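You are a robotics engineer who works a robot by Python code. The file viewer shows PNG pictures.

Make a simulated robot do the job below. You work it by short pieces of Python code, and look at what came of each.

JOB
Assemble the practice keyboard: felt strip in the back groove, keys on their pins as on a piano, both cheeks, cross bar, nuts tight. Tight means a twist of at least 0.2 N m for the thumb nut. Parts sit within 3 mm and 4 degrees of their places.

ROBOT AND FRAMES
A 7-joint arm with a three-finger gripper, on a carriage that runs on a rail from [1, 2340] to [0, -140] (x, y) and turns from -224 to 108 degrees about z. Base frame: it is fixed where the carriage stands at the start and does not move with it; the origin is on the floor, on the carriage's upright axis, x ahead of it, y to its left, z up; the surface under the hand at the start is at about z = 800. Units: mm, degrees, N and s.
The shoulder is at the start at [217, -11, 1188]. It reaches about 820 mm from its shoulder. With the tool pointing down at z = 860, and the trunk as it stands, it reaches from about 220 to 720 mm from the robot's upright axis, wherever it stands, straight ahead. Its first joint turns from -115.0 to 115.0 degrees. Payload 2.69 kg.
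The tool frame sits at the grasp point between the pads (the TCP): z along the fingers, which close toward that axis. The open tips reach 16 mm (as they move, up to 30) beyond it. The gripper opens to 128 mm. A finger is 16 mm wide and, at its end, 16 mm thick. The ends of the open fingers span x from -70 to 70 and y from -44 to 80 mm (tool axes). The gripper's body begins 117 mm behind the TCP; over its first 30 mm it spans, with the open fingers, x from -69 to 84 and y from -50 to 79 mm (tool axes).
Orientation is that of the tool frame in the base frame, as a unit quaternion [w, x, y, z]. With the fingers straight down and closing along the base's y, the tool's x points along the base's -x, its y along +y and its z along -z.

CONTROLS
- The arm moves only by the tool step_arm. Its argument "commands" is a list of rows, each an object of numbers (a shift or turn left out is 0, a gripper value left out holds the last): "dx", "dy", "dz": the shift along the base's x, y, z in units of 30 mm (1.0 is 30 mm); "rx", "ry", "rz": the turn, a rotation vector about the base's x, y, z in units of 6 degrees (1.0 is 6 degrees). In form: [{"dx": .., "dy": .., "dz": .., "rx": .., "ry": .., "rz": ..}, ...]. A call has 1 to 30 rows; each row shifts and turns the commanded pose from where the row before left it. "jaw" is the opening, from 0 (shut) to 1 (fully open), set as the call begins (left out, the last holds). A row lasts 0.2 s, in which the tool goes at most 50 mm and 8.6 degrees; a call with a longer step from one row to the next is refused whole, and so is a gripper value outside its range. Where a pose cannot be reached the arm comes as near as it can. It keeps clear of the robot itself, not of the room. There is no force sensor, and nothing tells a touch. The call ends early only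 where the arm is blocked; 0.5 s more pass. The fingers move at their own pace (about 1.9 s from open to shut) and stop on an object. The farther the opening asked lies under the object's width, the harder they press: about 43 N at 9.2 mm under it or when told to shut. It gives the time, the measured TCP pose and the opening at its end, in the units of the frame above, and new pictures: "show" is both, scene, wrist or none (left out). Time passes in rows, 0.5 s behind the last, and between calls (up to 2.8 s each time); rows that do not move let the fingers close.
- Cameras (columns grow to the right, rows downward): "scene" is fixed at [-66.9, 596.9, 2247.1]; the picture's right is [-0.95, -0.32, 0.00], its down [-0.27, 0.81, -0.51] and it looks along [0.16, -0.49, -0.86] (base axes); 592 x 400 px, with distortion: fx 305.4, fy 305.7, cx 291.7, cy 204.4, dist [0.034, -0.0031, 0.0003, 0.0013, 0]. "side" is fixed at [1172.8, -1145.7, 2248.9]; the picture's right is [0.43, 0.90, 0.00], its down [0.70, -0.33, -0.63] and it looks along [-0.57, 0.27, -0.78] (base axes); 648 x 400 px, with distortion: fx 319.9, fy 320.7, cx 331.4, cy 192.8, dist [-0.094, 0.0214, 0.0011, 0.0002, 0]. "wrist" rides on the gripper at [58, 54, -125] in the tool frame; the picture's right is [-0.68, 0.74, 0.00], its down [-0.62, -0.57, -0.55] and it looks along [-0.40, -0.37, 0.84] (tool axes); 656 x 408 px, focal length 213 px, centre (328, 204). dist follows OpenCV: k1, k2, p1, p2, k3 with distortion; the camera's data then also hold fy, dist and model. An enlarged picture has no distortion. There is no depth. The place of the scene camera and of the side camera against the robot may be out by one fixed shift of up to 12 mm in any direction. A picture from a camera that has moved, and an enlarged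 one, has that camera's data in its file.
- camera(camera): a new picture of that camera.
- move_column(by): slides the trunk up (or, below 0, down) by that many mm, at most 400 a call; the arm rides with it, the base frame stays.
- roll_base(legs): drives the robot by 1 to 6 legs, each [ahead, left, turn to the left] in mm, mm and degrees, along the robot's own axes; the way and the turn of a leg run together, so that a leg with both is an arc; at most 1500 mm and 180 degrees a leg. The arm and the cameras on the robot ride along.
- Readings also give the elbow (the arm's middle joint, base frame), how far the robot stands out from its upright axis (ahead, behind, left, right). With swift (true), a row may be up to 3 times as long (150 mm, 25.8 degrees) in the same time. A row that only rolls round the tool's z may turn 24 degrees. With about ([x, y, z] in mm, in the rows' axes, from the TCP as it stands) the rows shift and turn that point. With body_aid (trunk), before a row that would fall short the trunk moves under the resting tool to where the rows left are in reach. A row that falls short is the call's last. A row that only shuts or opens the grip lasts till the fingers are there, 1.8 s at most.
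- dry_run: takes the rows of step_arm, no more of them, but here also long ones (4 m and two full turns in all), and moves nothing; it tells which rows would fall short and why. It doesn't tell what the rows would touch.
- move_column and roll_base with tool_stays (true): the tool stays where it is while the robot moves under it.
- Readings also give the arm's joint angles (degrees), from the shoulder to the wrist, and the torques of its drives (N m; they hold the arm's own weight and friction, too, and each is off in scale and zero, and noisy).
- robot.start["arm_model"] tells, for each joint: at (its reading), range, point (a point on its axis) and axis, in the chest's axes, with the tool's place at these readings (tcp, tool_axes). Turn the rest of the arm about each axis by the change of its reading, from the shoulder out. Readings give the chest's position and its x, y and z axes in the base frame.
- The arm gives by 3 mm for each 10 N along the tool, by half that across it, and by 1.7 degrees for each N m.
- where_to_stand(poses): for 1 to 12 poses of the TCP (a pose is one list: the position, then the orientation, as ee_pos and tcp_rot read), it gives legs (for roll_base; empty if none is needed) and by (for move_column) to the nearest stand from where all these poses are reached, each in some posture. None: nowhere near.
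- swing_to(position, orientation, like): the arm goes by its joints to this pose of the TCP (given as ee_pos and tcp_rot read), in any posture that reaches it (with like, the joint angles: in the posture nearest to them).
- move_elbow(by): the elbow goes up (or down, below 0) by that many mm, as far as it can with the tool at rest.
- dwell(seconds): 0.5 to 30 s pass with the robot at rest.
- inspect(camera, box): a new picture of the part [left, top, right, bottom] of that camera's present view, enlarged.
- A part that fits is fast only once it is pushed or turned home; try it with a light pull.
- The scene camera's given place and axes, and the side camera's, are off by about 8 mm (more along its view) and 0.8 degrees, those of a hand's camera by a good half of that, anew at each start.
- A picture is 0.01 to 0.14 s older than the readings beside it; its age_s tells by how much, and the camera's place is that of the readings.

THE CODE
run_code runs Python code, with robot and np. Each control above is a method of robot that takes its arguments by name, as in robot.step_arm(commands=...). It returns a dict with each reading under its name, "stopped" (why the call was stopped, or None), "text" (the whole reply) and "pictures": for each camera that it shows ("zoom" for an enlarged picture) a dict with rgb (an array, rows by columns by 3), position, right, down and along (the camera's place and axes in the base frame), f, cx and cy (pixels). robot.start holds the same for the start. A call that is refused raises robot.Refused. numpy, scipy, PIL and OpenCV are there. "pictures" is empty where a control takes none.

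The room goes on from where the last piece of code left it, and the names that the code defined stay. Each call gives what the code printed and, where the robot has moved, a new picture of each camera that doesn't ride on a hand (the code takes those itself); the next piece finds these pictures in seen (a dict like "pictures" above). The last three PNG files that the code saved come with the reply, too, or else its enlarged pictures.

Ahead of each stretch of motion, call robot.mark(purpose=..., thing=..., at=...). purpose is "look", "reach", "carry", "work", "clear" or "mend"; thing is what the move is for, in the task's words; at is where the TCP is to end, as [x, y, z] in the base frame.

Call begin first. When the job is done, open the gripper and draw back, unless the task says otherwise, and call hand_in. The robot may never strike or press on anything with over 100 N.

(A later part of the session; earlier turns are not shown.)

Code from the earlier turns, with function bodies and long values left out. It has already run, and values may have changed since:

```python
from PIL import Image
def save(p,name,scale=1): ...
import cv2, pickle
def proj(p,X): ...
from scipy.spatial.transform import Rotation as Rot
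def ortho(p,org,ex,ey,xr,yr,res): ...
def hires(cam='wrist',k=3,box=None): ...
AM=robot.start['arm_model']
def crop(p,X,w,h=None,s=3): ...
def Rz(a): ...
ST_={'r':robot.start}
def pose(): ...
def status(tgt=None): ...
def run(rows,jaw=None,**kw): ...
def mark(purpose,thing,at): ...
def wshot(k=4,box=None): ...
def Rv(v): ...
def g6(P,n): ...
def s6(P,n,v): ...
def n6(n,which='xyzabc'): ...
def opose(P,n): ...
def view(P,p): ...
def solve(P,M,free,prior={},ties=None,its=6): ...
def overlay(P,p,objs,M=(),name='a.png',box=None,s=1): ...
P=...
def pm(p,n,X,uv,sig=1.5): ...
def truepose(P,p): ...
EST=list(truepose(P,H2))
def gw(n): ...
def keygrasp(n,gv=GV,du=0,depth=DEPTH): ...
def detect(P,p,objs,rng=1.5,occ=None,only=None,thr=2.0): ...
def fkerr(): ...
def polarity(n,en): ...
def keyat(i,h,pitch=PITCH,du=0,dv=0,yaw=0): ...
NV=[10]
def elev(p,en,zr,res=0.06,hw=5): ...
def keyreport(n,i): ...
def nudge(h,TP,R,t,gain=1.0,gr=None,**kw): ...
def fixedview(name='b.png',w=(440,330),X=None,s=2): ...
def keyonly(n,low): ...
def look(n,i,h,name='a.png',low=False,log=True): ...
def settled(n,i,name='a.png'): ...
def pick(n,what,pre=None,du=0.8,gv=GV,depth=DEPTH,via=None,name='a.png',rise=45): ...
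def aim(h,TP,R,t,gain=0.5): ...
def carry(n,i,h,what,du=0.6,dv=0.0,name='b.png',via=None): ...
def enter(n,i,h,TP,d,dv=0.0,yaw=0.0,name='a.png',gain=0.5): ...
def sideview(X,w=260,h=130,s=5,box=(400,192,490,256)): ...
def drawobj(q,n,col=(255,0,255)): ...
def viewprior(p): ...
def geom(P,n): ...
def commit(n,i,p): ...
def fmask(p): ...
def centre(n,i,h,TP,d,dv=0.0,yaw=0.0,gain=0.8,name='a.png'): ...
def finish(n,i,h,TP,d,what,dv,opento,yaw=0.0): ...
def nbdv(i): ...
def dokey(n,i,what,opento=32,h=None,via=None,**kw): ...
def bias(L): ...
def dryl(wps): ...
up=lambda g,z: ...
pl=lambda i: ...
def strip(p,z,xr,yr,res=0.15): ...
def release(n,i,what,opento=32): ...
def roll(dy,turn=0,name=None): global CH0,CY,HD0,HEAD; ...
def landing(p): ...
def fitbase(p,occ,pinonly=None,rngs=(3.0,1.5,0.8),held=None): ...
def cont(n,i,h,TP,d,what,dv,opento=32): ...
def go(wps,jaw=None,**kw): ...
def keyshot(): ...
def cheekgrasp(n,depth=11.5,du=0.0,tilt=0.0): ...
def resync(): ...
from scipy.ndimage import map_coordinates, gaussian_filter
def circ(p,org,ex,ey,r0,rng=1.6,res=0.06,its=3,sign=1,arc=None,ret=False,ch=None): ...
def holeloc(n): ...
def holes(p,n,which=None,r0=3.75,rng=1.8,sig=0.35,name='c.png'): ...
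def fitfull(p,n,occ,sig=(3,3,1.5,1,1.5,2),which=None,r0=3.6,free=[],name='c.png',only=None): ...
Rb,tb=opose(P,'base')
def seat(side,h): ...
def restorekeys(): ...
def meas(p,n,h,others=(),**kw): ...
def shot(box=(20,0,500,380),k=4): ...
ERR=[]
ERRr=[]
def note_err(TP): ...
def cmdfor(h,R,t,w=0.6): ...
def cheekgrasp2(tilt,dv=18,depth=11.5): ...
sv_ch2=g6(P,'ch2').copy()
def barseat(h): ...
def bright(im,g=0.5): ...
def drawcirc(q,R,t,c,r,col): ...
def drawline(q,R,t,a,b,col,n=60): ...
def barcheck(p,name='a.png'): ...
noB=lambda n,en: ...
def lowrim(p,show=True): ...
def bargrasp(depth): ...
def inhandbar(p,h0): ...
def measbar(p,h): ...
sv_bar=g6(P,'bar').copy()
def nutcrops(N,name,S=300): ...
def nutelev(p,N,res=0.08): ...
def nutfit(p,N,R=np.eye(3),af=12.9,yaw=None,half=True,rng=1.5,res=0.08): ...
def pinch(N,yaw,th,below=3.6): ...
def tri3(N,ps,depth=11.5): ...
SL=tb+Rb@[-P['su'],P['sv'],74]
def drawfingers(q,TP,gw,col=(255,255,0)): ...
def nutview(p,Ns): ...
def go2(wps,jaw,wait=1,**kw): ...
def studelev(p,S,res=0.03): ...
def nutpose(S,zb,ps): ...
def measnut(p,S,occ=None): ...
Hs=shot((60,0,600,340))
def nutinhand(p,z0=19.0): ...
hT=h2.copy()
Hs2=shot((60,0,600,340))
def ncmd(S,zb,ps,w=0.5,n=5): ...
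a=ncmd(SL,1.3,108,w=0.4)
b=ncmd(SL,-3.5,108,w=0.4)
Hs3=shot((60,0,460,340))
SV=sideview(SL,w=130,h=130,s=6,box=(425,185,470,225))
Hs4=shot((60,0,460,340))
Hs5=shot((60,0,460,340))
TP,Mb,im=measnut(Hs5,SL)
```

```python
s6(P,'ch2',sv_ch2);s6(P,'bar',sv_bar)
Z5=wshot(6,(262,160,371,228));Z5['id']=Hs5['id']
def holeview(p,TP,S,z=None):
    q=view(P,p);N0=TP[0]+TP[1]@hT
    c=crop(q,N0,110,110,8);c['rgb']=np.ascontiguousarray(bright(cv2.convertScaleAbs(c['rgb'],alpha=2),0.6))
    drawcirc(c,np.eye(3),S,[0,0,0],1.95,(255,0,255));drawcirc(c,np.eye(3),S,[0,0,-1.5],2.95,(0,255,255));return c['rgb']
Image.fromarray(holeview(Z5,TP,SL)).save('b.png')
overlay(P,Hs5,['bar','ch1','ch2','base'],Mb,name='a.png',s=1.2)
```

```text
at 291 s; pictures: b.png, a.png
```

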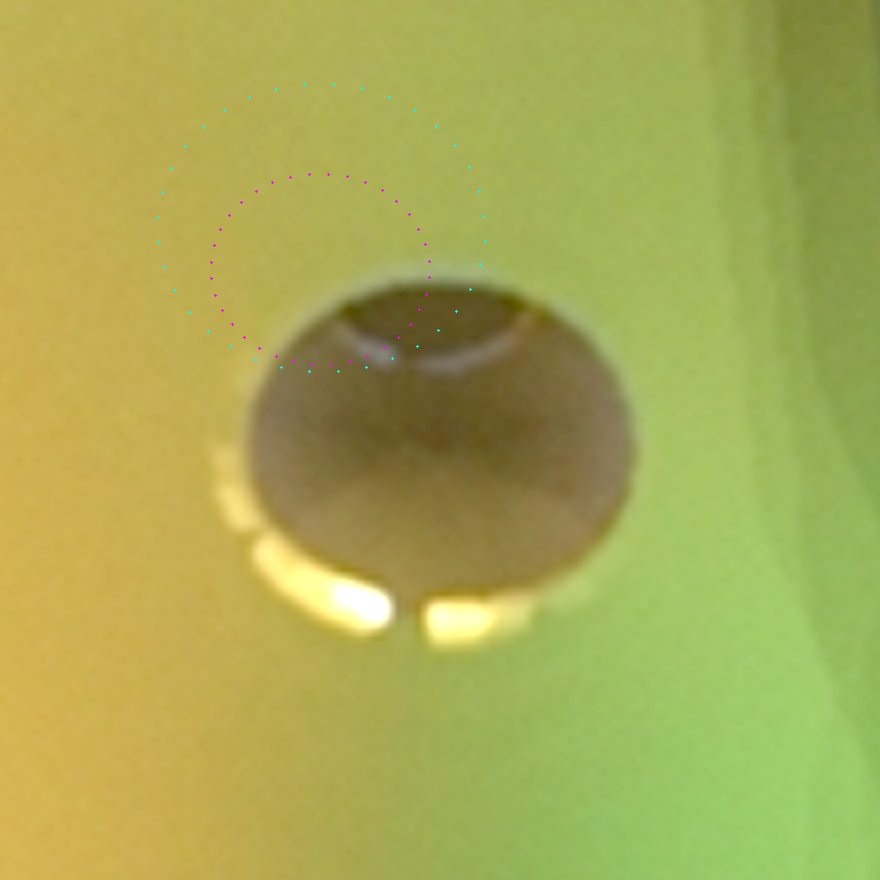

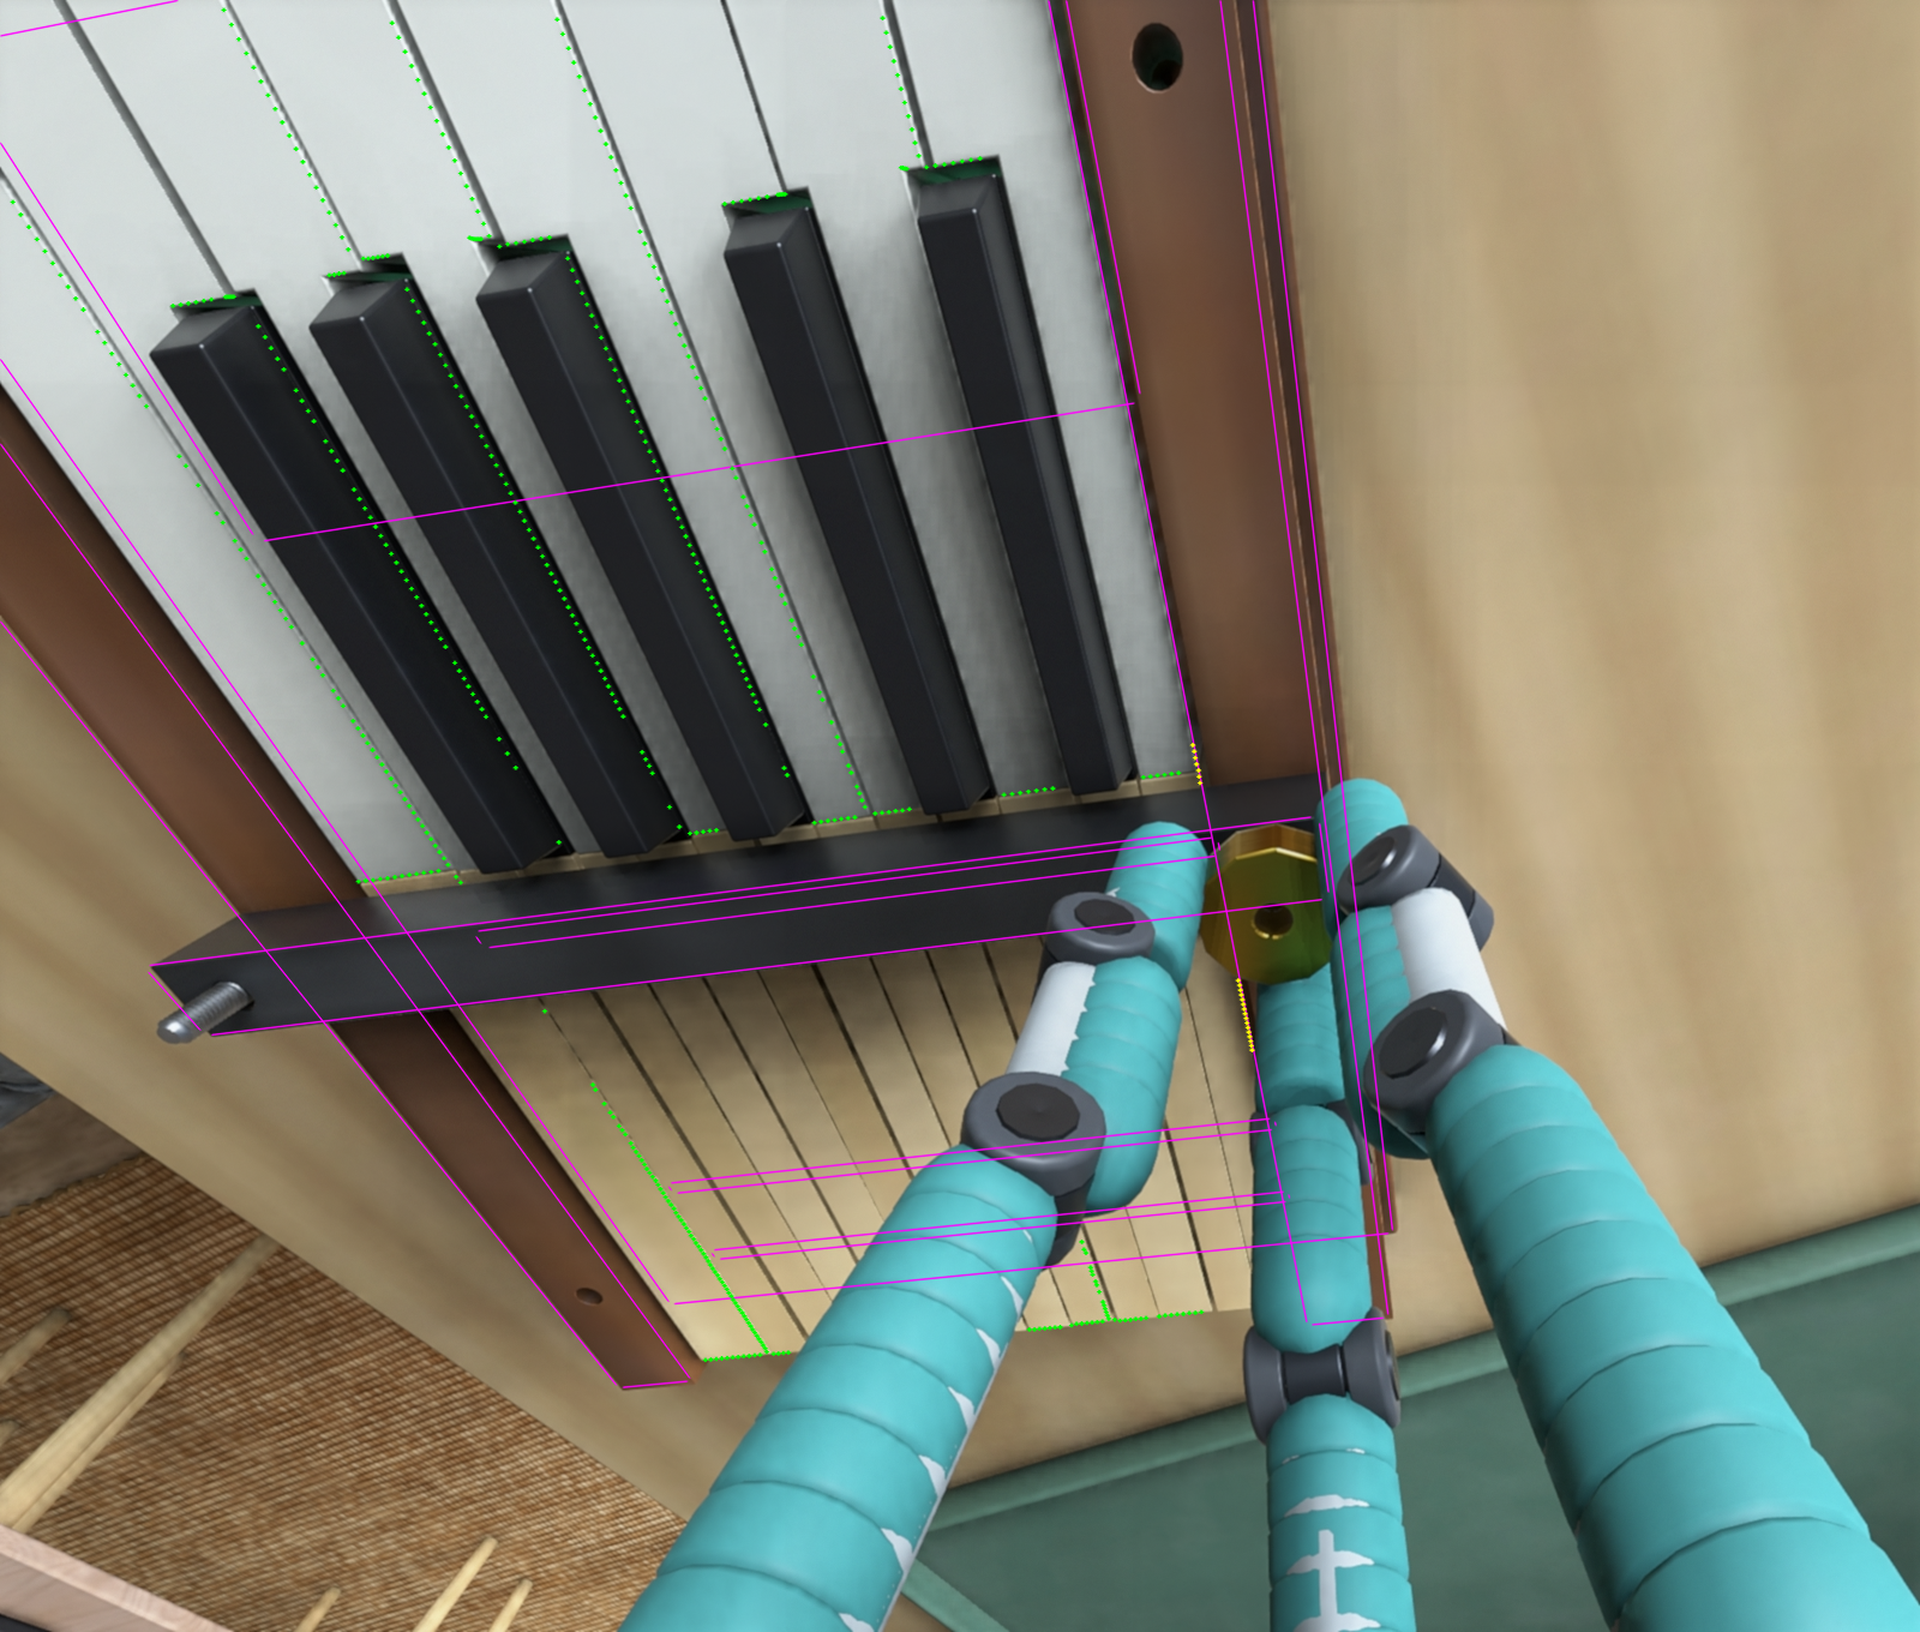

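```python
def fitframe(p,verbose=True):
    for k in n6(p['id']): P[k]=0.0
    pr=viewprior(p);q=view(P,p);h,w=p['rgb'].shape[:2];occ=['base','bar','ch1','ch2']
    for it in range(2):
        M=[]
        for n in('ch1','ch2'):
            R,t=opose(P,n)
            for X in holeloc(n)[::2]:
                Xw=R@X+t;q=view(P,p);uv=proj(q,Xw)[0]
                if (Xw-q['position'])@q['along']<20 or not(12<uv[0]<w-12 and 12<uv[1]<h-12):continue
                c,r,e,im=circ(p,Xw,R[:,0],R[:,1],3.55,2.6 if it==0 else 1.2,its=5)
                if verbose and it==1: print('   ',n,X[1].round(),c.round(2),'r %.2f e %.2f'%(r,e))
                if e<0.13 and abs(r-3.55)<0.3: M.append(pm(p,n,X,proj(q,Xw+R[:,:2]@c)[0],0.7))
        nh=len(M)
        if it==1: M+=detect(P,p,['ch1','ch2','bar'],0.9,occ=occ)
        if M: r,sd=solve(P,M,n6(p['id']),pr)
    print('frame fit holes',nh,[m['n']+m['e'] for m in M[nh:]],'med %.2f'%np.median(abs(r)),g6(P,p['id']).round(2),'sd',np.round([sd[k] for k in n6(p['id'],'xyz')],2))
    return M
def measnut(p,S):
    Mb=fitframe(p);TP=landing(p)
    N0=TP[0]+TP[1]@hT
    c,r,e,im=circ(p,N0,TP[1][:,0],-TP[1][:,1],3.25,1.3)
    Nb=TP[0]+TP[1]@(hT+[0,0,13.9])
    print('nut underside - stud top',(Nb-S).round(2),'tilt',TP[1][:2,2].round(4),'| hole in hand off',c.round(2),'r %.2f e %.2f'%(r,e))
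    return TP,Mb,im
for p in (Hs,Hs2,Hs3,Hs4,Hs5): measnut(p,SL)
go([(EST[0]+[0.0,-0.4,-4.0],EST[1])],v=2,acc=2)
Hs6=shot((60,0,460,340));TP,Mb,im=measnut(Hs6,SL)
Z6=wshot(6,(262,160,371,228));Z6['id']=Hs6['id']
Image.fromarray(holeview(Z6,TP,SL)).save('b.png')
```

```text
ch1 -121.0 [ 0.04 -0.04] r 3.56 e 0.06
    ch1 121.0 [-0.4  -0.47] r 3.95 e 0.34
    ch2 -121.0 [-0.07  0.1 ] r 3.61 e 0.03
    ch2 121.0 [-0.88 -0.62] r 2.52 e 0.13
frame fit holes 2 ['ch1cR', 'ch2cL', 'ch2cR', 'barbL', 'barbR', 'barbB'] med 0.62 [-0.15 -2.29  0.22  0.09  0.07 -0.01] sd [0.09 0.1  0.18]
true-cmd [-3.68 -0.4   9.37] [ -0.5    0.39 -18.15] | fk-cmd [-3.26 -2.44  3.84] [ -0.51   0.39 -18.1 ]
nut underside - stud top [-1.66 -1.93  3.66] tilt [-0.005  -0.0031] | hole in hand off [-0.92  1.16] r 3.01 e 0.28
    ch1 121.0 [0.19 0.05] r 3.56 e 0.06
    ch2 -121.0 [-0.65  0.12] r 3.65 e 0.03
    ch2 121.0 [0.04 0.13] r 3.61 e 0.23
frame fit holes 2 ['ch1cL', 'ch1cR', 'ch1cB', 'ch2cL', 'ch2cR', 'barbL', 'barbF', 'barbB'] med 0.91 [ 1.42 -1.79 -0.39 -0.02  0.08  0.08] sd [0.09 0.1  0.17]
true-cmd [-2.77  0.78  7.46] [-0.62 -0.03 -0.19] | fk-cmd [-2.52 -2.2   1.11] [-0.57 -0.15 -0.21]
nut underside - stud top [-0.49 -0.76  1.75] tilt [ 0.002  -0.0057] | hole in hand off [-0.02 -0.02] r 3.26 e 0.06
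    ch1 121.0 [0.29 0.01] r 3.47 e 0.11
    ch2 -121.0 [-0.09  0.03] r 3.65 e 0.03
    ch2 121.0 [-0.76 -0.99] r 3.49 e 0.21
frame fit holes 2 ['ch1cL', 'ch1cR', 'ch1cB', 'ch2cL', 'ch2cR', 'barbL', 'barbF', 'barbB'] med 0.58 [ 0.79 -0.74 -0.91 -0.05 -0.   -0.04] sd [0.09 0.11 0.18]
true-cmd [-0.37  0.77  5.46] [-0.24  0.05 -0.2 ] | fk-cmd [ 0.81 -2.58 -0.95] [-0.21 -0.03 -0.16]
nut underside - stud top [ 1.88 -0.56 -0.25] tilt [0.0007 0.001 ] | hole in hand off [-0.03 -0.01] r 3.26 e 0.06
    ch1 121.0 [ 0.54 -0.17] r 3.53 e 0.06
    ch2 -121.0 [-0.15  0.06] r 3.65 e 0.03
    ch2 121.0 [-0.42  0.62] r 3.57 e 0.34
frame fit holes 2 ['ch1cR', 'ch1cB', 'ch2cL', 'ch2cR', 'barbL', 'barbF', 'barbB'] med 0.68 [ 1.2  -0.96 -0.36  0.01  0.01 -0.01] sd [0.09 0.11 0.18]
true-cmd [-2.85  1.03  2.55] [-0.11 -0.02 -0.26] | fk-cmd [-3.3  -2.23 -3.78] [-0.05 -0.09 -0.3 ]
nut underside - stud top [-0.57 -0.23 -3.16] tilt [0.002  0.0032] | hole in hand off [-0.03  0.  ] r 3.26 e 0.06
    ch1 121.0 [ 0.32 -0.06] r 3.54 e 0.03
    ch2 -121.0 [-0.32  0.08] r 3.64 e 0.03
    ch2 121.0 [-0.69 -0.66] r 3.64 e 0.23
frame fit holes 2 ['ch1cR', 'ch1cB', 'ch2cL', 'ch2cR', 'barbL', 'barbF', 'barbB'] med 0.52 [ 1.77 -1.8  -0.63  0.02  0.08  0.07] sd [0.1  0.12 0.18]
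true-cmd [-2.73  0.92 -1.39] [-0.14 -0.08 -0.18] | fk-cmd [-3.16 -2.53 -7.01] [-0.08 -0.1  -0.24]
nut underside - stud top [-0.41 -0.35 -7.1 ] tilt [0.0029 0.0028] | hole in hand off [-0.02 -0.01] r 3.24 e 0.06
3 rows t 292.2 pos [ 474.6 -157.1  911. ] psi 107.82 tilt [-0.0021  0.004 ] grip 25.5 q [39.2, 3.5, 50.6, 95.4, -9.8, 39.7, -161.6] tq [1.78, 2.31, -14.04, -4.71, -0.38, -0.51, -0.03] stopped None err [-2.74  1.39  0.12] [-0.07  0.2  -0.18]
    ch1 121.0 [ 0.16 -0.08] r 3.55 e 0.06
    ch2 -121.0 [-0.14  0.06] r 3.65 e 0.03
    ch2 121.0 [-0.73  0.14] r 4.16 e 0.26
frame fit holes 2 ['ch1cR', 'ch1cB', 'ch2cL', 'ch2cR', 'barbL', 'barbF', 'barbB'] med 0.63 [ 1.26 -1.94 -0.11 -0.12  0.01 -0.01] sd [0.09 0.11 0.18]
true-cmd [-2.3   1.14  0.07] [-0.03  0.14 -0.22] | fk-cmd [-2.12 -2.03 -6.26] [ 0.02  0.07 -0.2 ]
nut underside - stud top [-0.1  -0.47 -9.64] tilt [-0.0009  0.0046] | hole in hand off [-0.04 -0.01] r 3.26 e 0.06
at 292 s; pictures: scene, side, b.png
```

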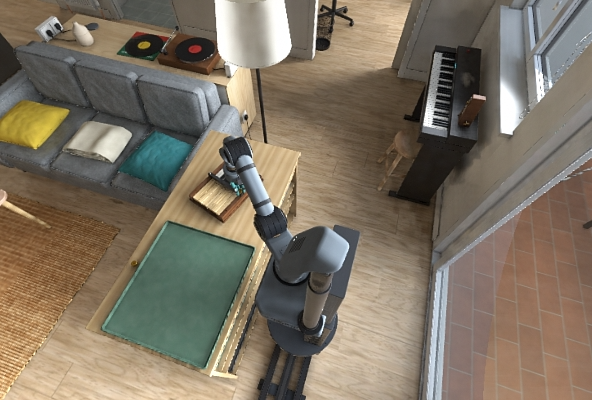

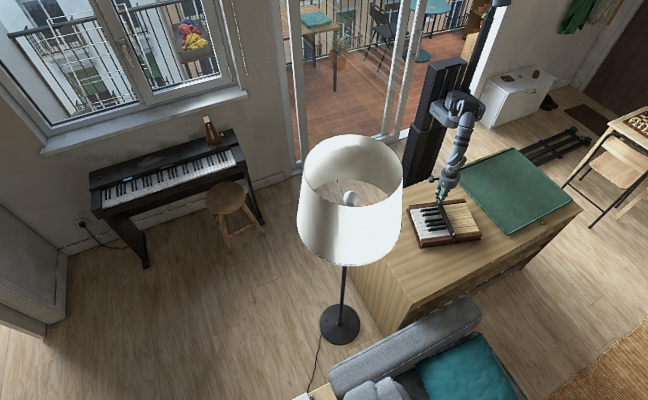

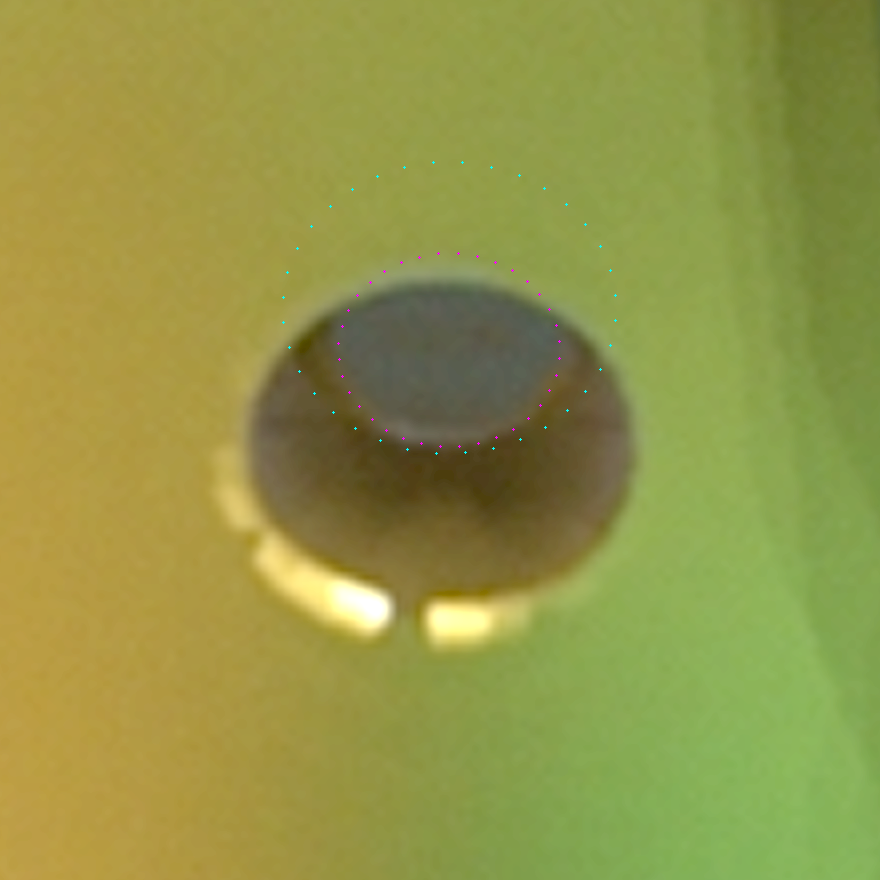

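```python
def jac(q,off=28):
    R=np.eye(3);t=np.zeros(3);A=[];Pp=[]
    for i in range(7):
        a=np.array(AM['axis'][i]);a=a/np.linalg.norm(a);p=np.array(AM['point'][i])
        A.append(R@a);Pp.append(t+R@p)
        Ri=Rot.from_rotvec(a*np.radians(q[i]-AM['at'][i])).as_matrix();t=t+R@(p-Ri@p);R=R@Ri
    tp=R@np.array(AM['tcp'])+t;tR=R@np.array(AM['tool_axes']).T;x=tp+tR[:,2]*off
    return np.array([np.r_[np.cross(a,(x-p)/1000),a] for a,p in zip(A,Pp)])
SIG=np.array([0.35,0.35,0.3,0.25,0.06,0.08,0.04])
def wrench(r,base):
    J=jac(r['joint angles']);d=np.array(r['joint torques'])-base
    A=np.vstack([J/SIG[:,None],np.diag([1/30]*3+[1/0.25]*2+[1/1.])]);b=np.r_[d/SIG,np.zeros(6)]
    w=np.linalg.lstsq(A,b,rcond=None)[0];return w,(d-J@w)
BASE=(np.array(Hs2['read']['joint torques'])+np.array(Hs['read']['joint torques']))/2+[0.15,-0.1,0,0,0,0.03,-0.03]
for p in (Hs2,Hs3,Hs4,Hs5,Hs6):
    w,e=wrench(p['read'],BASE);print('force of the hand',w[:3].round(1),'moment',w[3:].round(2),'res',e.round(2))
```

```text
force of the hand [0.1 0.1 0.1] moment [-0.09  0.03 -0.03] res [-0.17  0.12 -0.04  0.06 -0.01 -0.01  0.  ]
force of the hand [ 1.  -0.7 -7.4] moment [-0.08  0.06 -0.03] res [-0.08 -0.04 -0.    0.01 -0.01 -0.    0.01]
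force of the hand [-1.  -1.  -0.2] moment [0.16 0.22 0.02] res [ 0.15 -0.26  0.28 -0.48 -0.01  0.07 -0.  ]
force of the hand [-1.6 -1.1 -0.3] moment [ 0.11 -0.13  0.02] res [ 0.02  0.22 -0.03  0.05  0.02 -0.01 -0.01]
force of the hand [ 0.2 -3.2  0.3] moment [0.24 0.1  0.05] res [ 0.18 -0.09  0.25 -0.44  0.    0.06 -0.01]
at 292 s; pictures: none, as the robot has not moved
```

```python
go([(EST[0]+[0.1,0.6,-3.5],EST[1])],v=2,acc=2)
def look(S,name='b.png',box=(60,0,460,340)):
    p=shot(box);TP,Mb,im=measnut(p,S)
    Z=wshot(6,(262,160,371,228));Z['id']=p['id']
    if name: Image.fromarray(holeview(Z,TP,S)).save(name)
    w,e=wrench(p['read'],BASE);print('force of the hand',w[:3].round(1),'moment',w[3:].round(2),'res',e.round(2))
    return p,Z,TP
Hs7,Z7,TP=look(SL)
```

```text
3 rows t 292.9 pos [ 474.6 -157.1  910.9] psi 107.82 tilt [0.0024 0.0032] grip 25.5 q [39.2, 3.4, 50.7, 95.5, -9.7, 39.5, -161.6] tq [2.09, 2.3, -9.77, -2.29, -0.36, -0.38, -0.03] stopped None err [-2.84  0.79  3.52] [-0.11 -0.05 -0.18]
    ch1 121.0 [0.14 0.07] r 3.55 e 0.06
    ch2 -121.0 [-0.06  0.03] r 3.65 e 0.03
    ch2 121.0 [ 0.18 -0.43] r 3.54 e 0.22
frame fit holes 2 ['ch1cR', 'ch1cB', 'ch2cL', 'ch2cR', 'barbL', 'barbF', 'barbB'] med 0.79 [ 0.65 -1.69 -0.76  0.01  0.04  0.05] sd [0.1  0.12 0.19]
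true-cmd [-2.4   0.89  2.54] [-0.03  0.05 -0.21] | fk-cmd [-2.01 -1.7  -3.74] [ 0.05  0.07 -0.09]
nut underside - stud top [ -0.05  -0.12 -10.67] tilt [0.0006 0.0046] | hole in hand off [-0.04  0.02] r 3.25 e 0.06
force of the hand [ -0.9  -2.6 -10.2] moment [ 0.19 -0.09  0.04] res [ 0.37 -0.2   0.06 -0.11  0.02  0.02 -0.01]
at 293 s; pictures: scene, side, b.png
```

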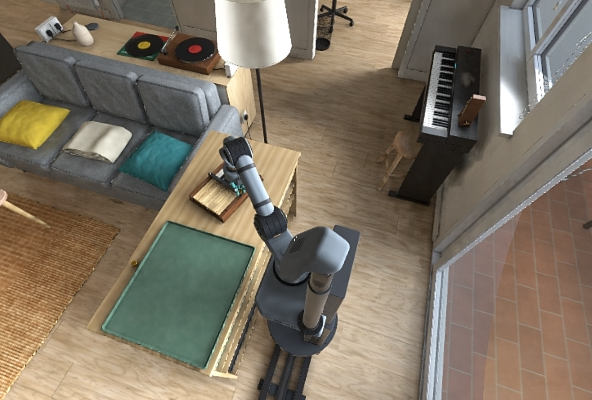

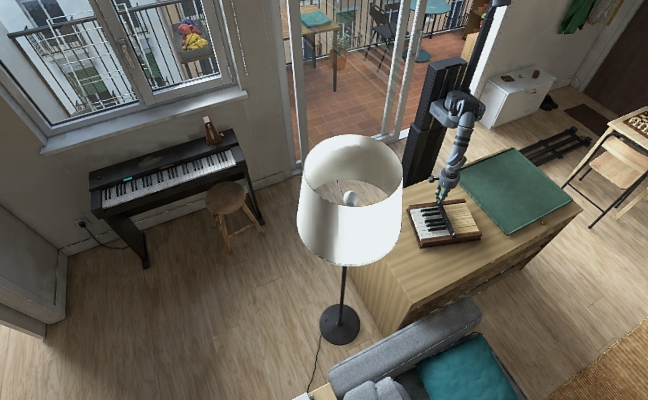

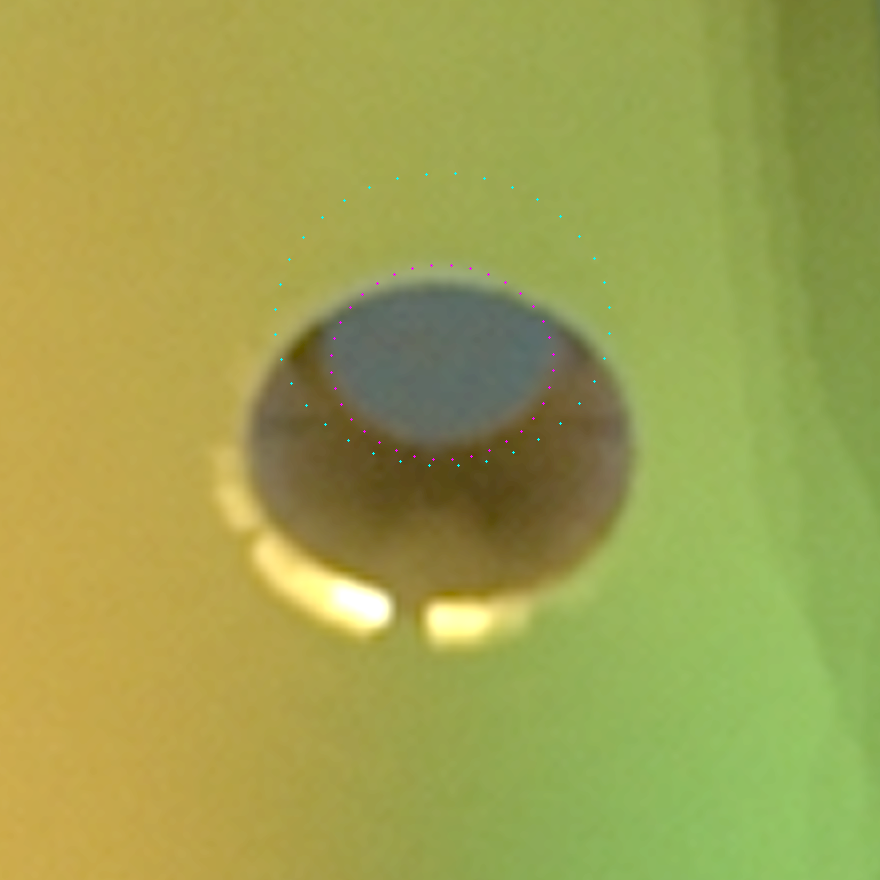

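```python
def rollrows(deg,top=23.5,ease=(9,18)):
    """deg>0: clockwise seen from above (about the tool's z)"""
    a=abs(deg)
    for n in range(1,40):
        sp=np.array([min(top,*( [ease[i]] if i<len(ease) else []),*([ease[n-1-i]] if n-1-i<len(ease) else []),top) for i in range(n)],float)
        if sp.sum()>=a:break
    sp*=deg/sp.sum();z=EST[1][:,2]
    return [dict(rx=float(z[0]*s/6),ry=float(z[1]*s/6),rz=float(z[2]*s/6)) for s in sp]
def shift(d): return dict(dx=float(d[0]/30),dy=float(d[1]/30),dz=float(d[2]/30))
def twist(deg,jaw=None,pre=None,post=None,wait=0,**kw):
    rows=[{}]*wait+([shift(pre)] if pre is not None else [])+rollrows(deg,**kw)+([shift(post)] if post is not None else [])
    r=run(rows,None if jaw is None else jaw/128.1)
    EST[:]=[EST[0]+(0 if pre is None else np.array(pre,float))+(0 if post is None else np.array(post,float)),EST[1]@Rz(deg)]
    print(len(rows),'rows',end=' ');status(EST)
    if r['stopped']: raise RuntimeError('stopped')
mark('work','thumb nut',pose()[0]-[0,0,3])
twist(120,jaw=21.5,pre=[0.2,0.5,1.3])
Hs8,Z8,TP=look(SL,box=(60,0,600,340))
```

```text
8 rows t 295.0 pos [ 474.9 -156.4  909.2] psi -11.82 tilt [0.0002 0.002 ] grip 26.0 q [21.6, 27.4, 52.3, 91.2, -10.9, 42.6, -48.9] tq [0.77, 2.33, -11.77, -2.38, -0.2, 0.16, 0.06] stopped None err [-2.74  0.99  0.52] [-0.18  0.07  0.18]
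    ch1 -121.0 [0.66 0.81] r 4.69 e 0.43
    ch1 121.0 [ 1.17 -0.36] r 3.51 e 0.10
    ch2 -121.0 [-0.5   0.44] r 3.49 e 0.03
    ch2 121.0 [0.12 0.13] r 3.59 e 0.03
frame fit holes 3 ['ch1cL', 'ch1cR', 'ch1cB', 'ch2cL', 'ch2cR', 'ch2cF', 'ch2cB', 'barbR'] med 0.70 [-0.27 -1.17 -0.88 -0.04  0.12  0.08] sd [0.09 0.11 0.08]
true-cmd [-2.47  0.66  0.92] [-0.19  0.16  0.26] | fk-cmd [-2.44 -2.29 -4.25] [-0.12  0.13  0.25]
nut underside - stud top [ -0.46   0.03 -10.99] tilt [-0.0012  0.0018] | hole in hand off [-0.19  0.22] r 3.29 e 0.03
force of the hand [-1.4 -0.1 -3.7] moment [ 0.02  0.01 -0.04] res [-0.2   0.28  0.05 -0.08 -0.    0.01 -0.  ]
at 295 s; pictures: scene, side, b.png
```

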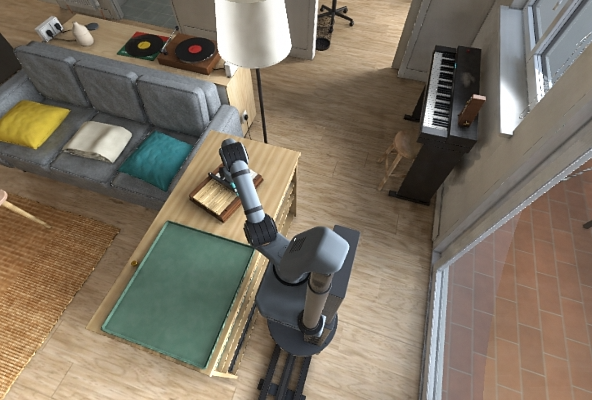

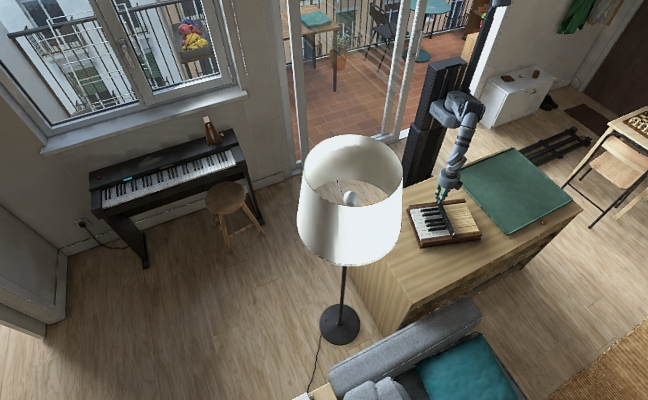

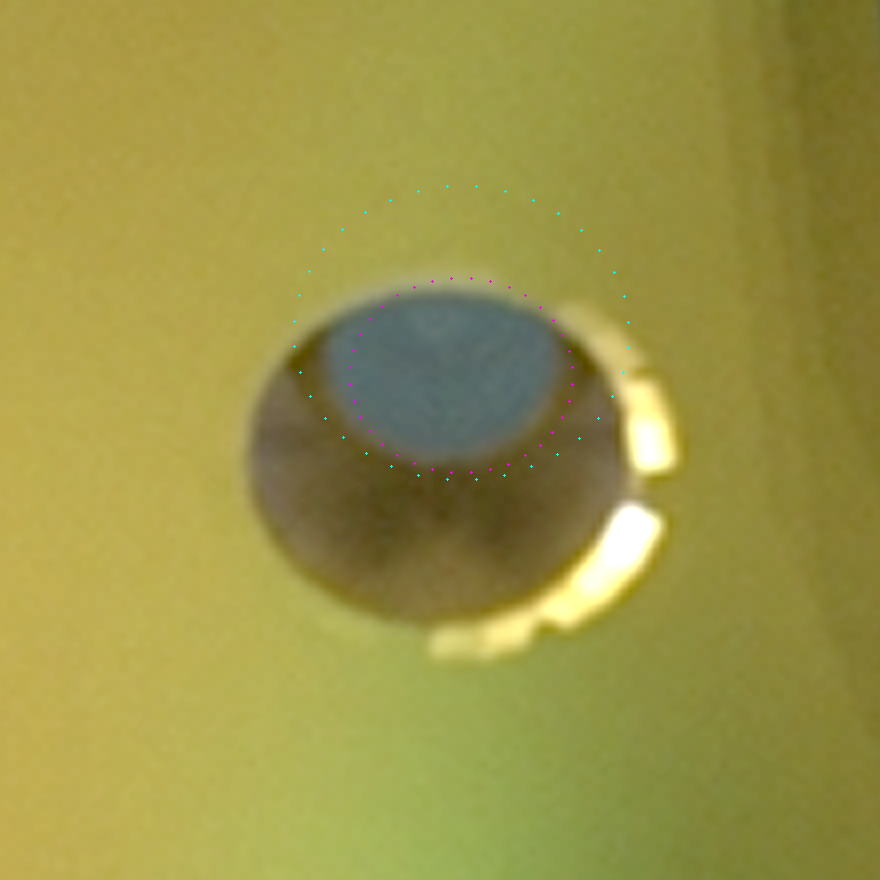

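```python
def studdepth(Z,show=None,guess=None):
    """height of the stud's top above the nut's top, from the parallax in the hole"""
    TP=truepose(P,Z);q=view(P,Z);ex,ey=TP[1][:,0],-TP[1][:,1];N0=TP[0]+TP[1]@hT
    c,r,e,im=circ(Z,N0,ex,ey,3.25,2.0,res=0.03,its=5);N1=N0+c[0]*ex+c[1]*ey
    d=N1-q['position'];dz=d@TP[1][:,2];dl=np.array([d@ex,d@ey])/dz;tn=np.linalg.norm(dl);u=dl/tn;a0=np.degrees(np.arctan2(u[1],u[0]))
    W=5;res=0.02;im,m=ortho(q,N1,ex,ey,(-W,W),(-W,W),res);f=gaussian_filter(im.astype(float),(3,3,0));g=f[...,2]/(f.sum(2)+10)
    th=np.radians(a0+np.arange(-100,101,5));best=[]
    hs=np.arange(-6,3,0.02) if guess is None else np.arange(guess-1.2,guess+1.2,0.02)
    for h in hs:
        cc=h*tn*u;v=[map_coordinates(g,[(W-cc[1]-rr*np.sin(th))/res,(W+cc[0]+rr*np.cos(th))/res],order=1) for rr in(1.8,2.1)]
        best.append(np.mean(v[0]-v[1]))
    h=hs[int(np.argmax(best))];cc=h*tn*u
    out=np.ascontiguousarray(bright(cv2.convertScaleAbs(im,alpha=2),0.6));cv2.circle(out,(int((W+cc[0])/res),int((W-cc[1])/res)),int(1.95/res),(255,0,255),1);cv2.circle(out,(250,250),int(r/res),(0,255,255),1)
    print('stud top over nut top %.2f (hole r %.2f, off %s)'%(h,r,c.round(2)));return h,out
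o=[studdepth(Z)[1] for Z in (Z7,Z8)]
twist(210)
Hs9,Z9,TP=look(SL,name=None,box=(60,0,600,340));o.append(studdepth(Z9)[1])
print(ST_['r']['text'].split('\n')[7])
Image.fromarray(np.hstack(o)).save('b.png')
```

```text
stud top over nut top -3.44 (hole r 3.27, off [-0.03  0.01])
stud top over nut top -3.28 (hole r 3.33, off [-0.19  0.21])
11 rows t 297.5 pos [ 474.4 -155.8  908.5] psi 138.16 tilt [0.0089 0.0009] grip 26.0 q [-1.0, 56.2, 58.8, 75.7, -13.4, 52.9, 151.8] tq [0.38, 2.03, -12.96, -2.75, -0.15, 0.24, 0.06] stopped None err [-3.24  1.59 -0.18] [-0.25 -0.42  0.16]
    ch1 121.0 [ 0.21 -1.36] r 3.55 e 0.06
    ch2 -121.0 [-0.32  0.2 ] r 3.63 e 0.03
    ch2 121.0 [ 0.39 -1.45] r 3.40 e 0.09
frame fit holes 3 ['ch1cL', 'ch1cR', 'ch2cL', 'ch2cR'] med 1.45 [-0.29 -1.29 -0.94  0.04  0.04  0.32] sd [0.1  0.16 0.17]
true-cmd [-2.78  0.   -0.93] [-0.22 -0.32  0.27] | fk-cmd [-2.4  -1.73 -5.19] [-0.17 -0.32  0.12]
nut underside - stud top [ -0.01  -0.47 -12.84] tilt [0.0071 0.0013] | hole in hand off [-0.29  0.38] r 3.31 e 0.03
force of the hand [-1.2  0.7 -0.6] moment [-0.03  0.01 -0.03] res [-0.18  0.18  0.04 -0.06 -0.    0.    0.  ]
stud top over nut top -2.74 (hole r 3.34, off [-0.27  0.37])
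joints allow a turn about the tool's z of: [20.0, -340.0]
at 297 s; pictures: scene, side, b.png
```

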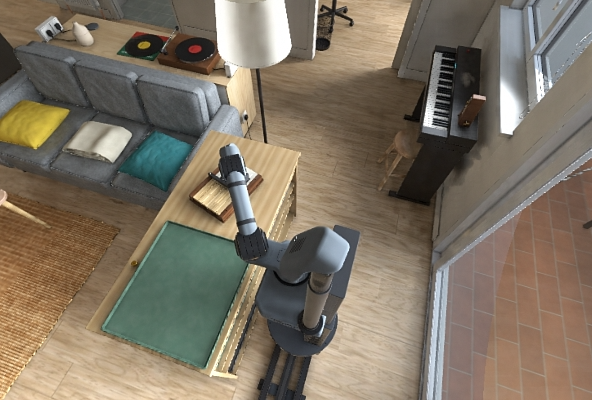

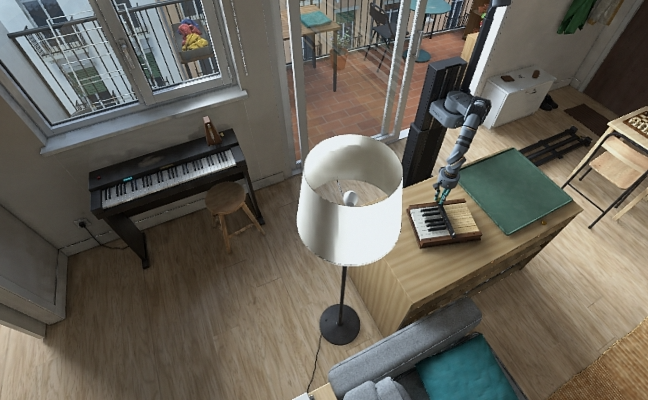

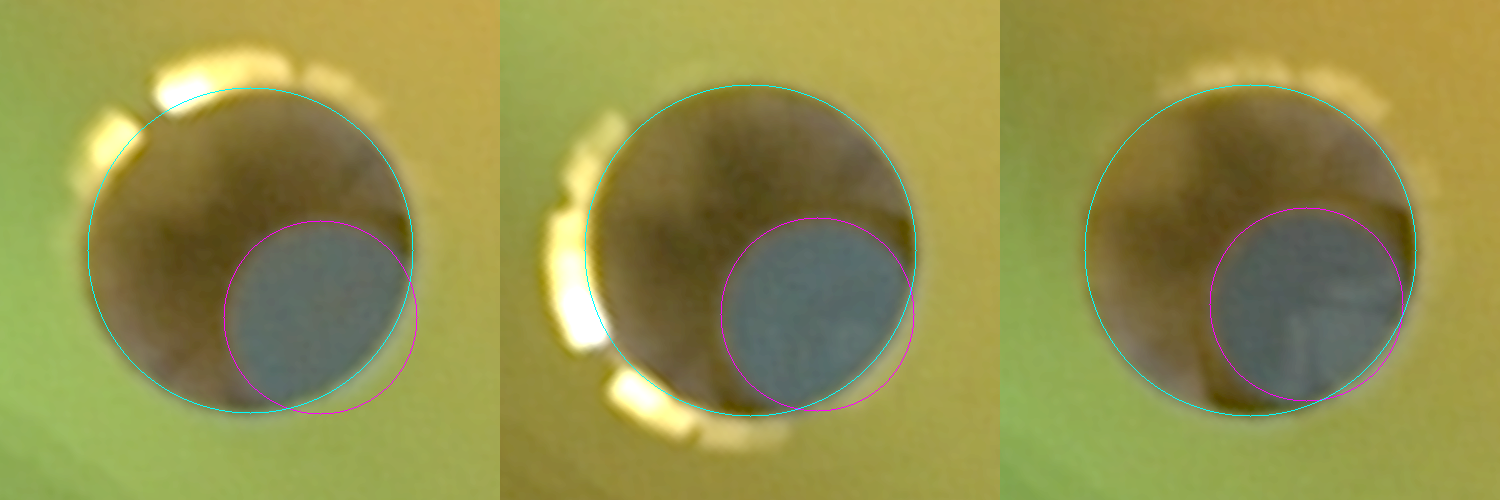

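```python
def kbcheck(name='a.png'):
    a=hires('side',6,(400,192,490,256));b=hires('scene',6,(178,158,272,226));ims=[]
    for p in(a,b):
        q=crop(view(P,p),tb+[0,0,30],440,330,2);q['rgb']=np.ascontiguousarray(q['rgb'])
        for n in('ch1','ch2','bar'):drawobj(q,n)
        ims.append(q['rgb'])
        for n in('ch1','ch2'):
            R,t=opose(P,n)
            for X in holeloc(n)[::2]:
                c,r,e,im=circ(p,R@X+t,R[:,0],R[:,1],3.5,2.0,its=5)
                if e<0.15 and abs(r-3.5)<0.5: print(p['cam'],n,round(X[1]),c.round(2),round(r,2))
    Image.fromarray(np.hstack(ims)).save(name);return a,b
KB1=kbcheck()
overlay(P,Hs9,['bar','ch1','ch2'],name='b.png',s=0.7)
```

```text
side ch1 -121 [0.24 0.51] 3.6
side ch1 121 [-0.08  0.04] 3.51
side ch2 -121 [-0.35  0.61] 3.49
side ch2 121 [-0.39 -0.12] 3.48
scene ch1 121 [ 0.31 -0.59] 3.45
scene ch2 -121 [0.05 0.31] 3.46
scene ch2 121 [-0.07 -0.34] 3.51
at 297 s; pictures: a.png, b.png
```

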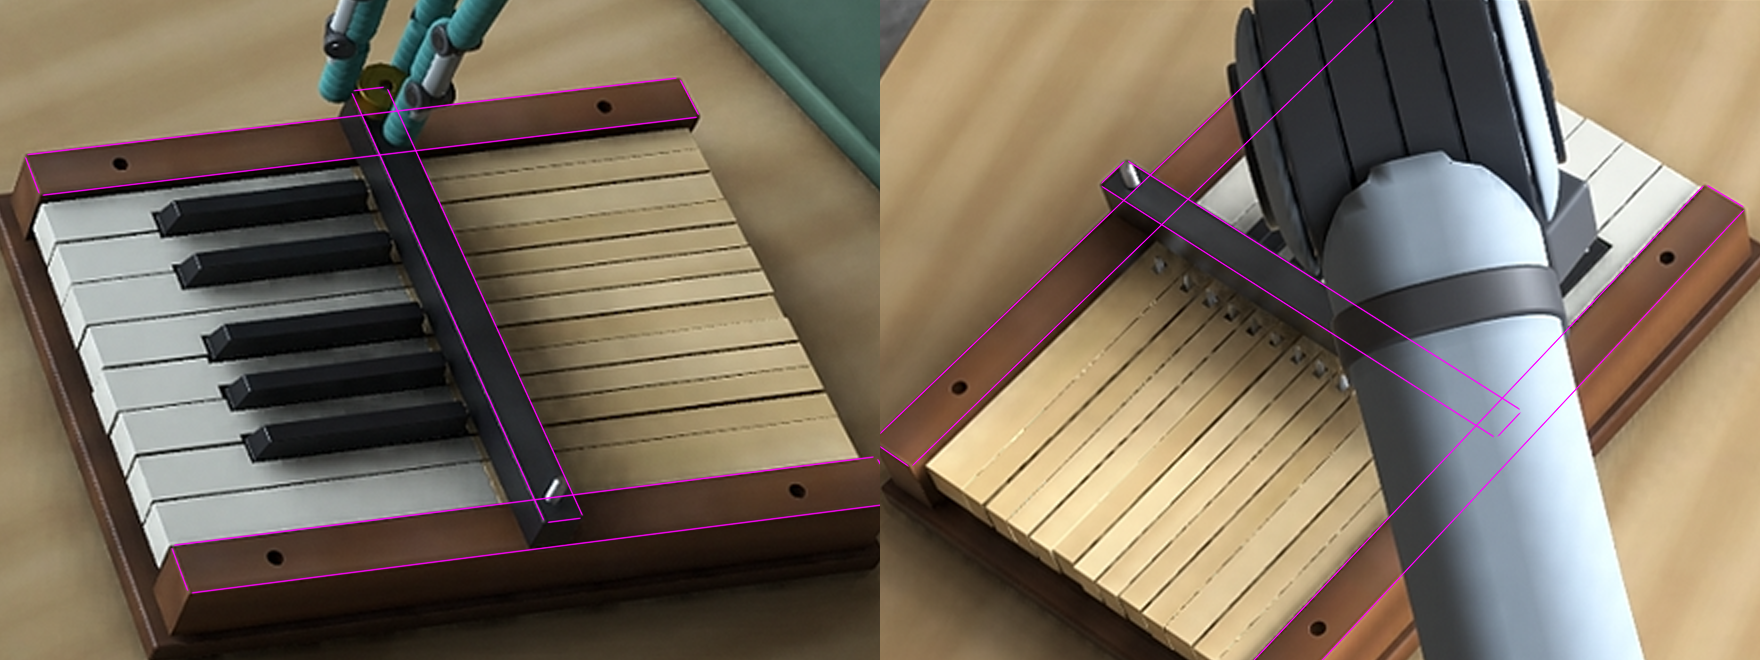

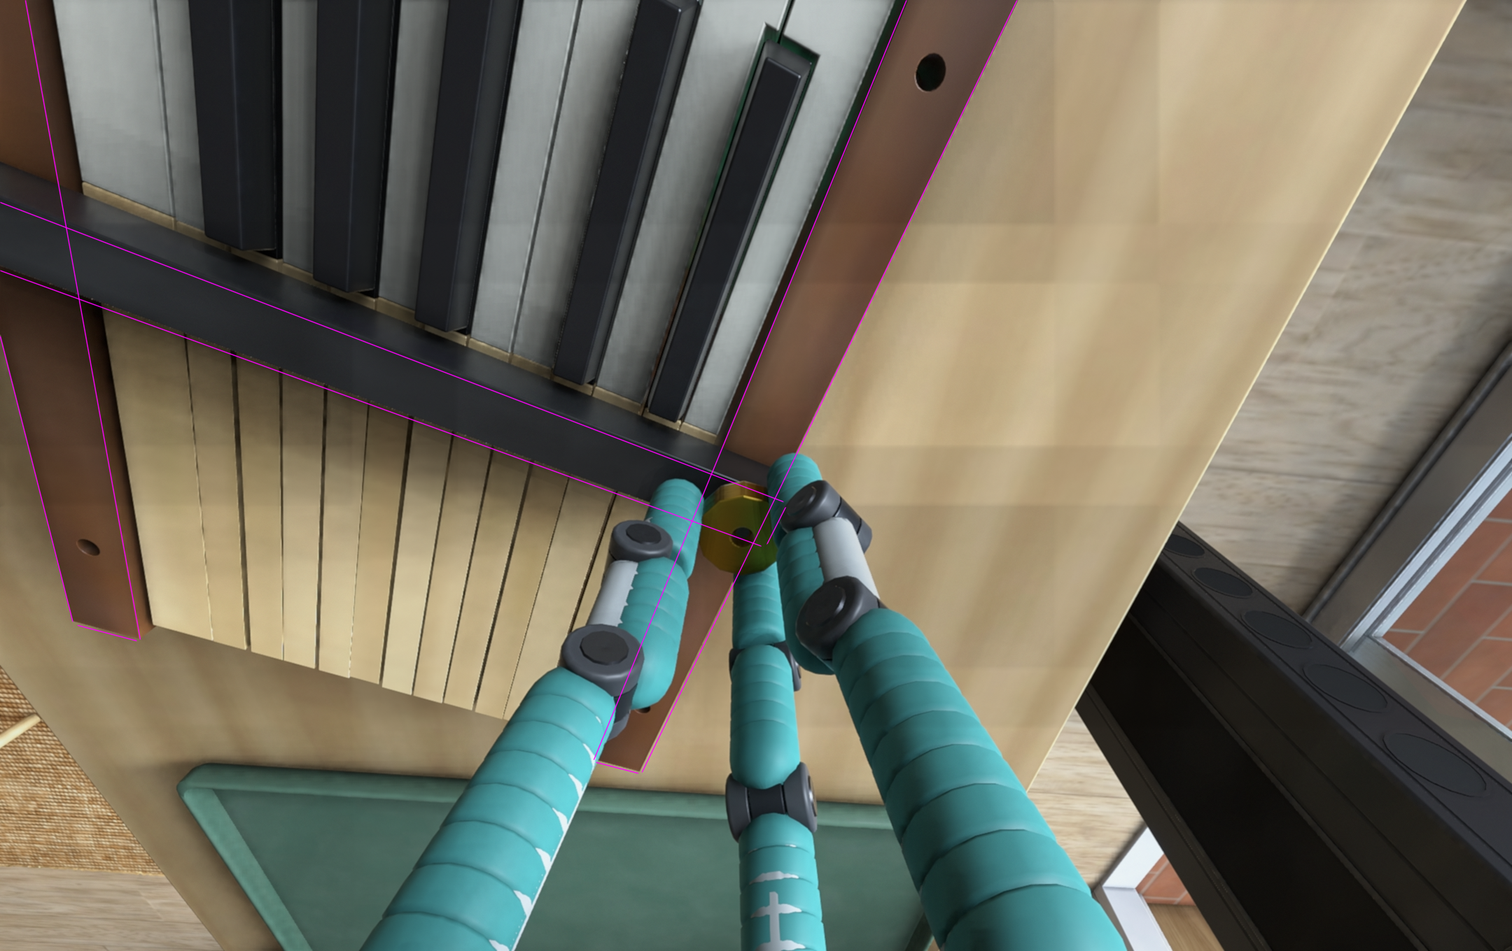

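```python
def zshot():
    Z=wshot(6,(262,160,371,228));Z['id']='v%d'%NV[0];NV[0]+=1
    for kk in n6(Z['id']): P[kk]=0.0
    return Z
def holepos(Z,ztop):
    """nut's hole against the tool's axis (base axes), if its top is ztop beyond the TCP"""
    TP=truepose(P,Z);N0=TP[0]+TP[1]@[hT[0],hT[1],ztop]
    c,r,e,im=circ(Z,N0,np.array([1.,0,0]),np.array([0,1.,0]),3.3,2.6,its=6)
    print('hole off the axis',c.round(2),'r %.2f e %.2f'%(r,e));return c
def force():
    w,e=wrench(ST_['r'],BASE);print('force',w[:3].round(1),'moment',w[3:].round(2),'j7',ST_['r']['joint torques'][6]);return w
twist(-330,jaw=36,wait=1)
Za=zshot();c=holepos(Za,17.3);h,o1=studdepth(Za)
if np.linalg.norm(c)<2.2:
    twist(330,jaw=21.5,wait=1);force()
    Zb=zshot();h,o2=studdepth(Zb)
    Image.fromarray(np.hstack([o1,o2])).save('b.png')
Image.fromarray(np.hstack([bright(Za['rgb'],0.7),bright(Zb['rgb'],0.7)])).save('a.png')
```

```text
17 rows t 301.5 pos [ 475.4 -155.   907.4] psi 108.39 tilt [ 0. -0.] grip 35.7 q [39.3, 3.1, 50.5, 96.5, -9.8, 38.3, -161.2] tq [1.01, 1.37, -13.47, -3.43, -0.12, 0.05, -0.02] stopped None err [-2.24  2.39 -1.28] [-0.3   0.09  0.39]
hole off the axis [ 0.71 -0.65] r 3.30 e 0.06
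stud top over nut top -2.46 (hole r 3.31, off [0.61 0.69])
17 rows t 306.2 pos [ 474.2 -156.1  906.5] psi 137.91 tilt [ 0. -0.] grip 25.7 q [-1.8, 57.0, 59.5, 74.9, -13.9, 53.0, 152.2] tq [-0.27, 1.67, -17.32, -4.86, -0.01, -0.05, -0.03] stopped None err [-3.44  1.29 -2.18] [-0.3   0.09 -0.09]
force [0.2 0.4 8.1] moment [-0.08 -0.    0.06] j7 -0.03
stud top over nut top -1.76 (hole r 3.37, off [-0.83  0.84])
at 306 s; pictures: scene, side, b.png, a.png
```

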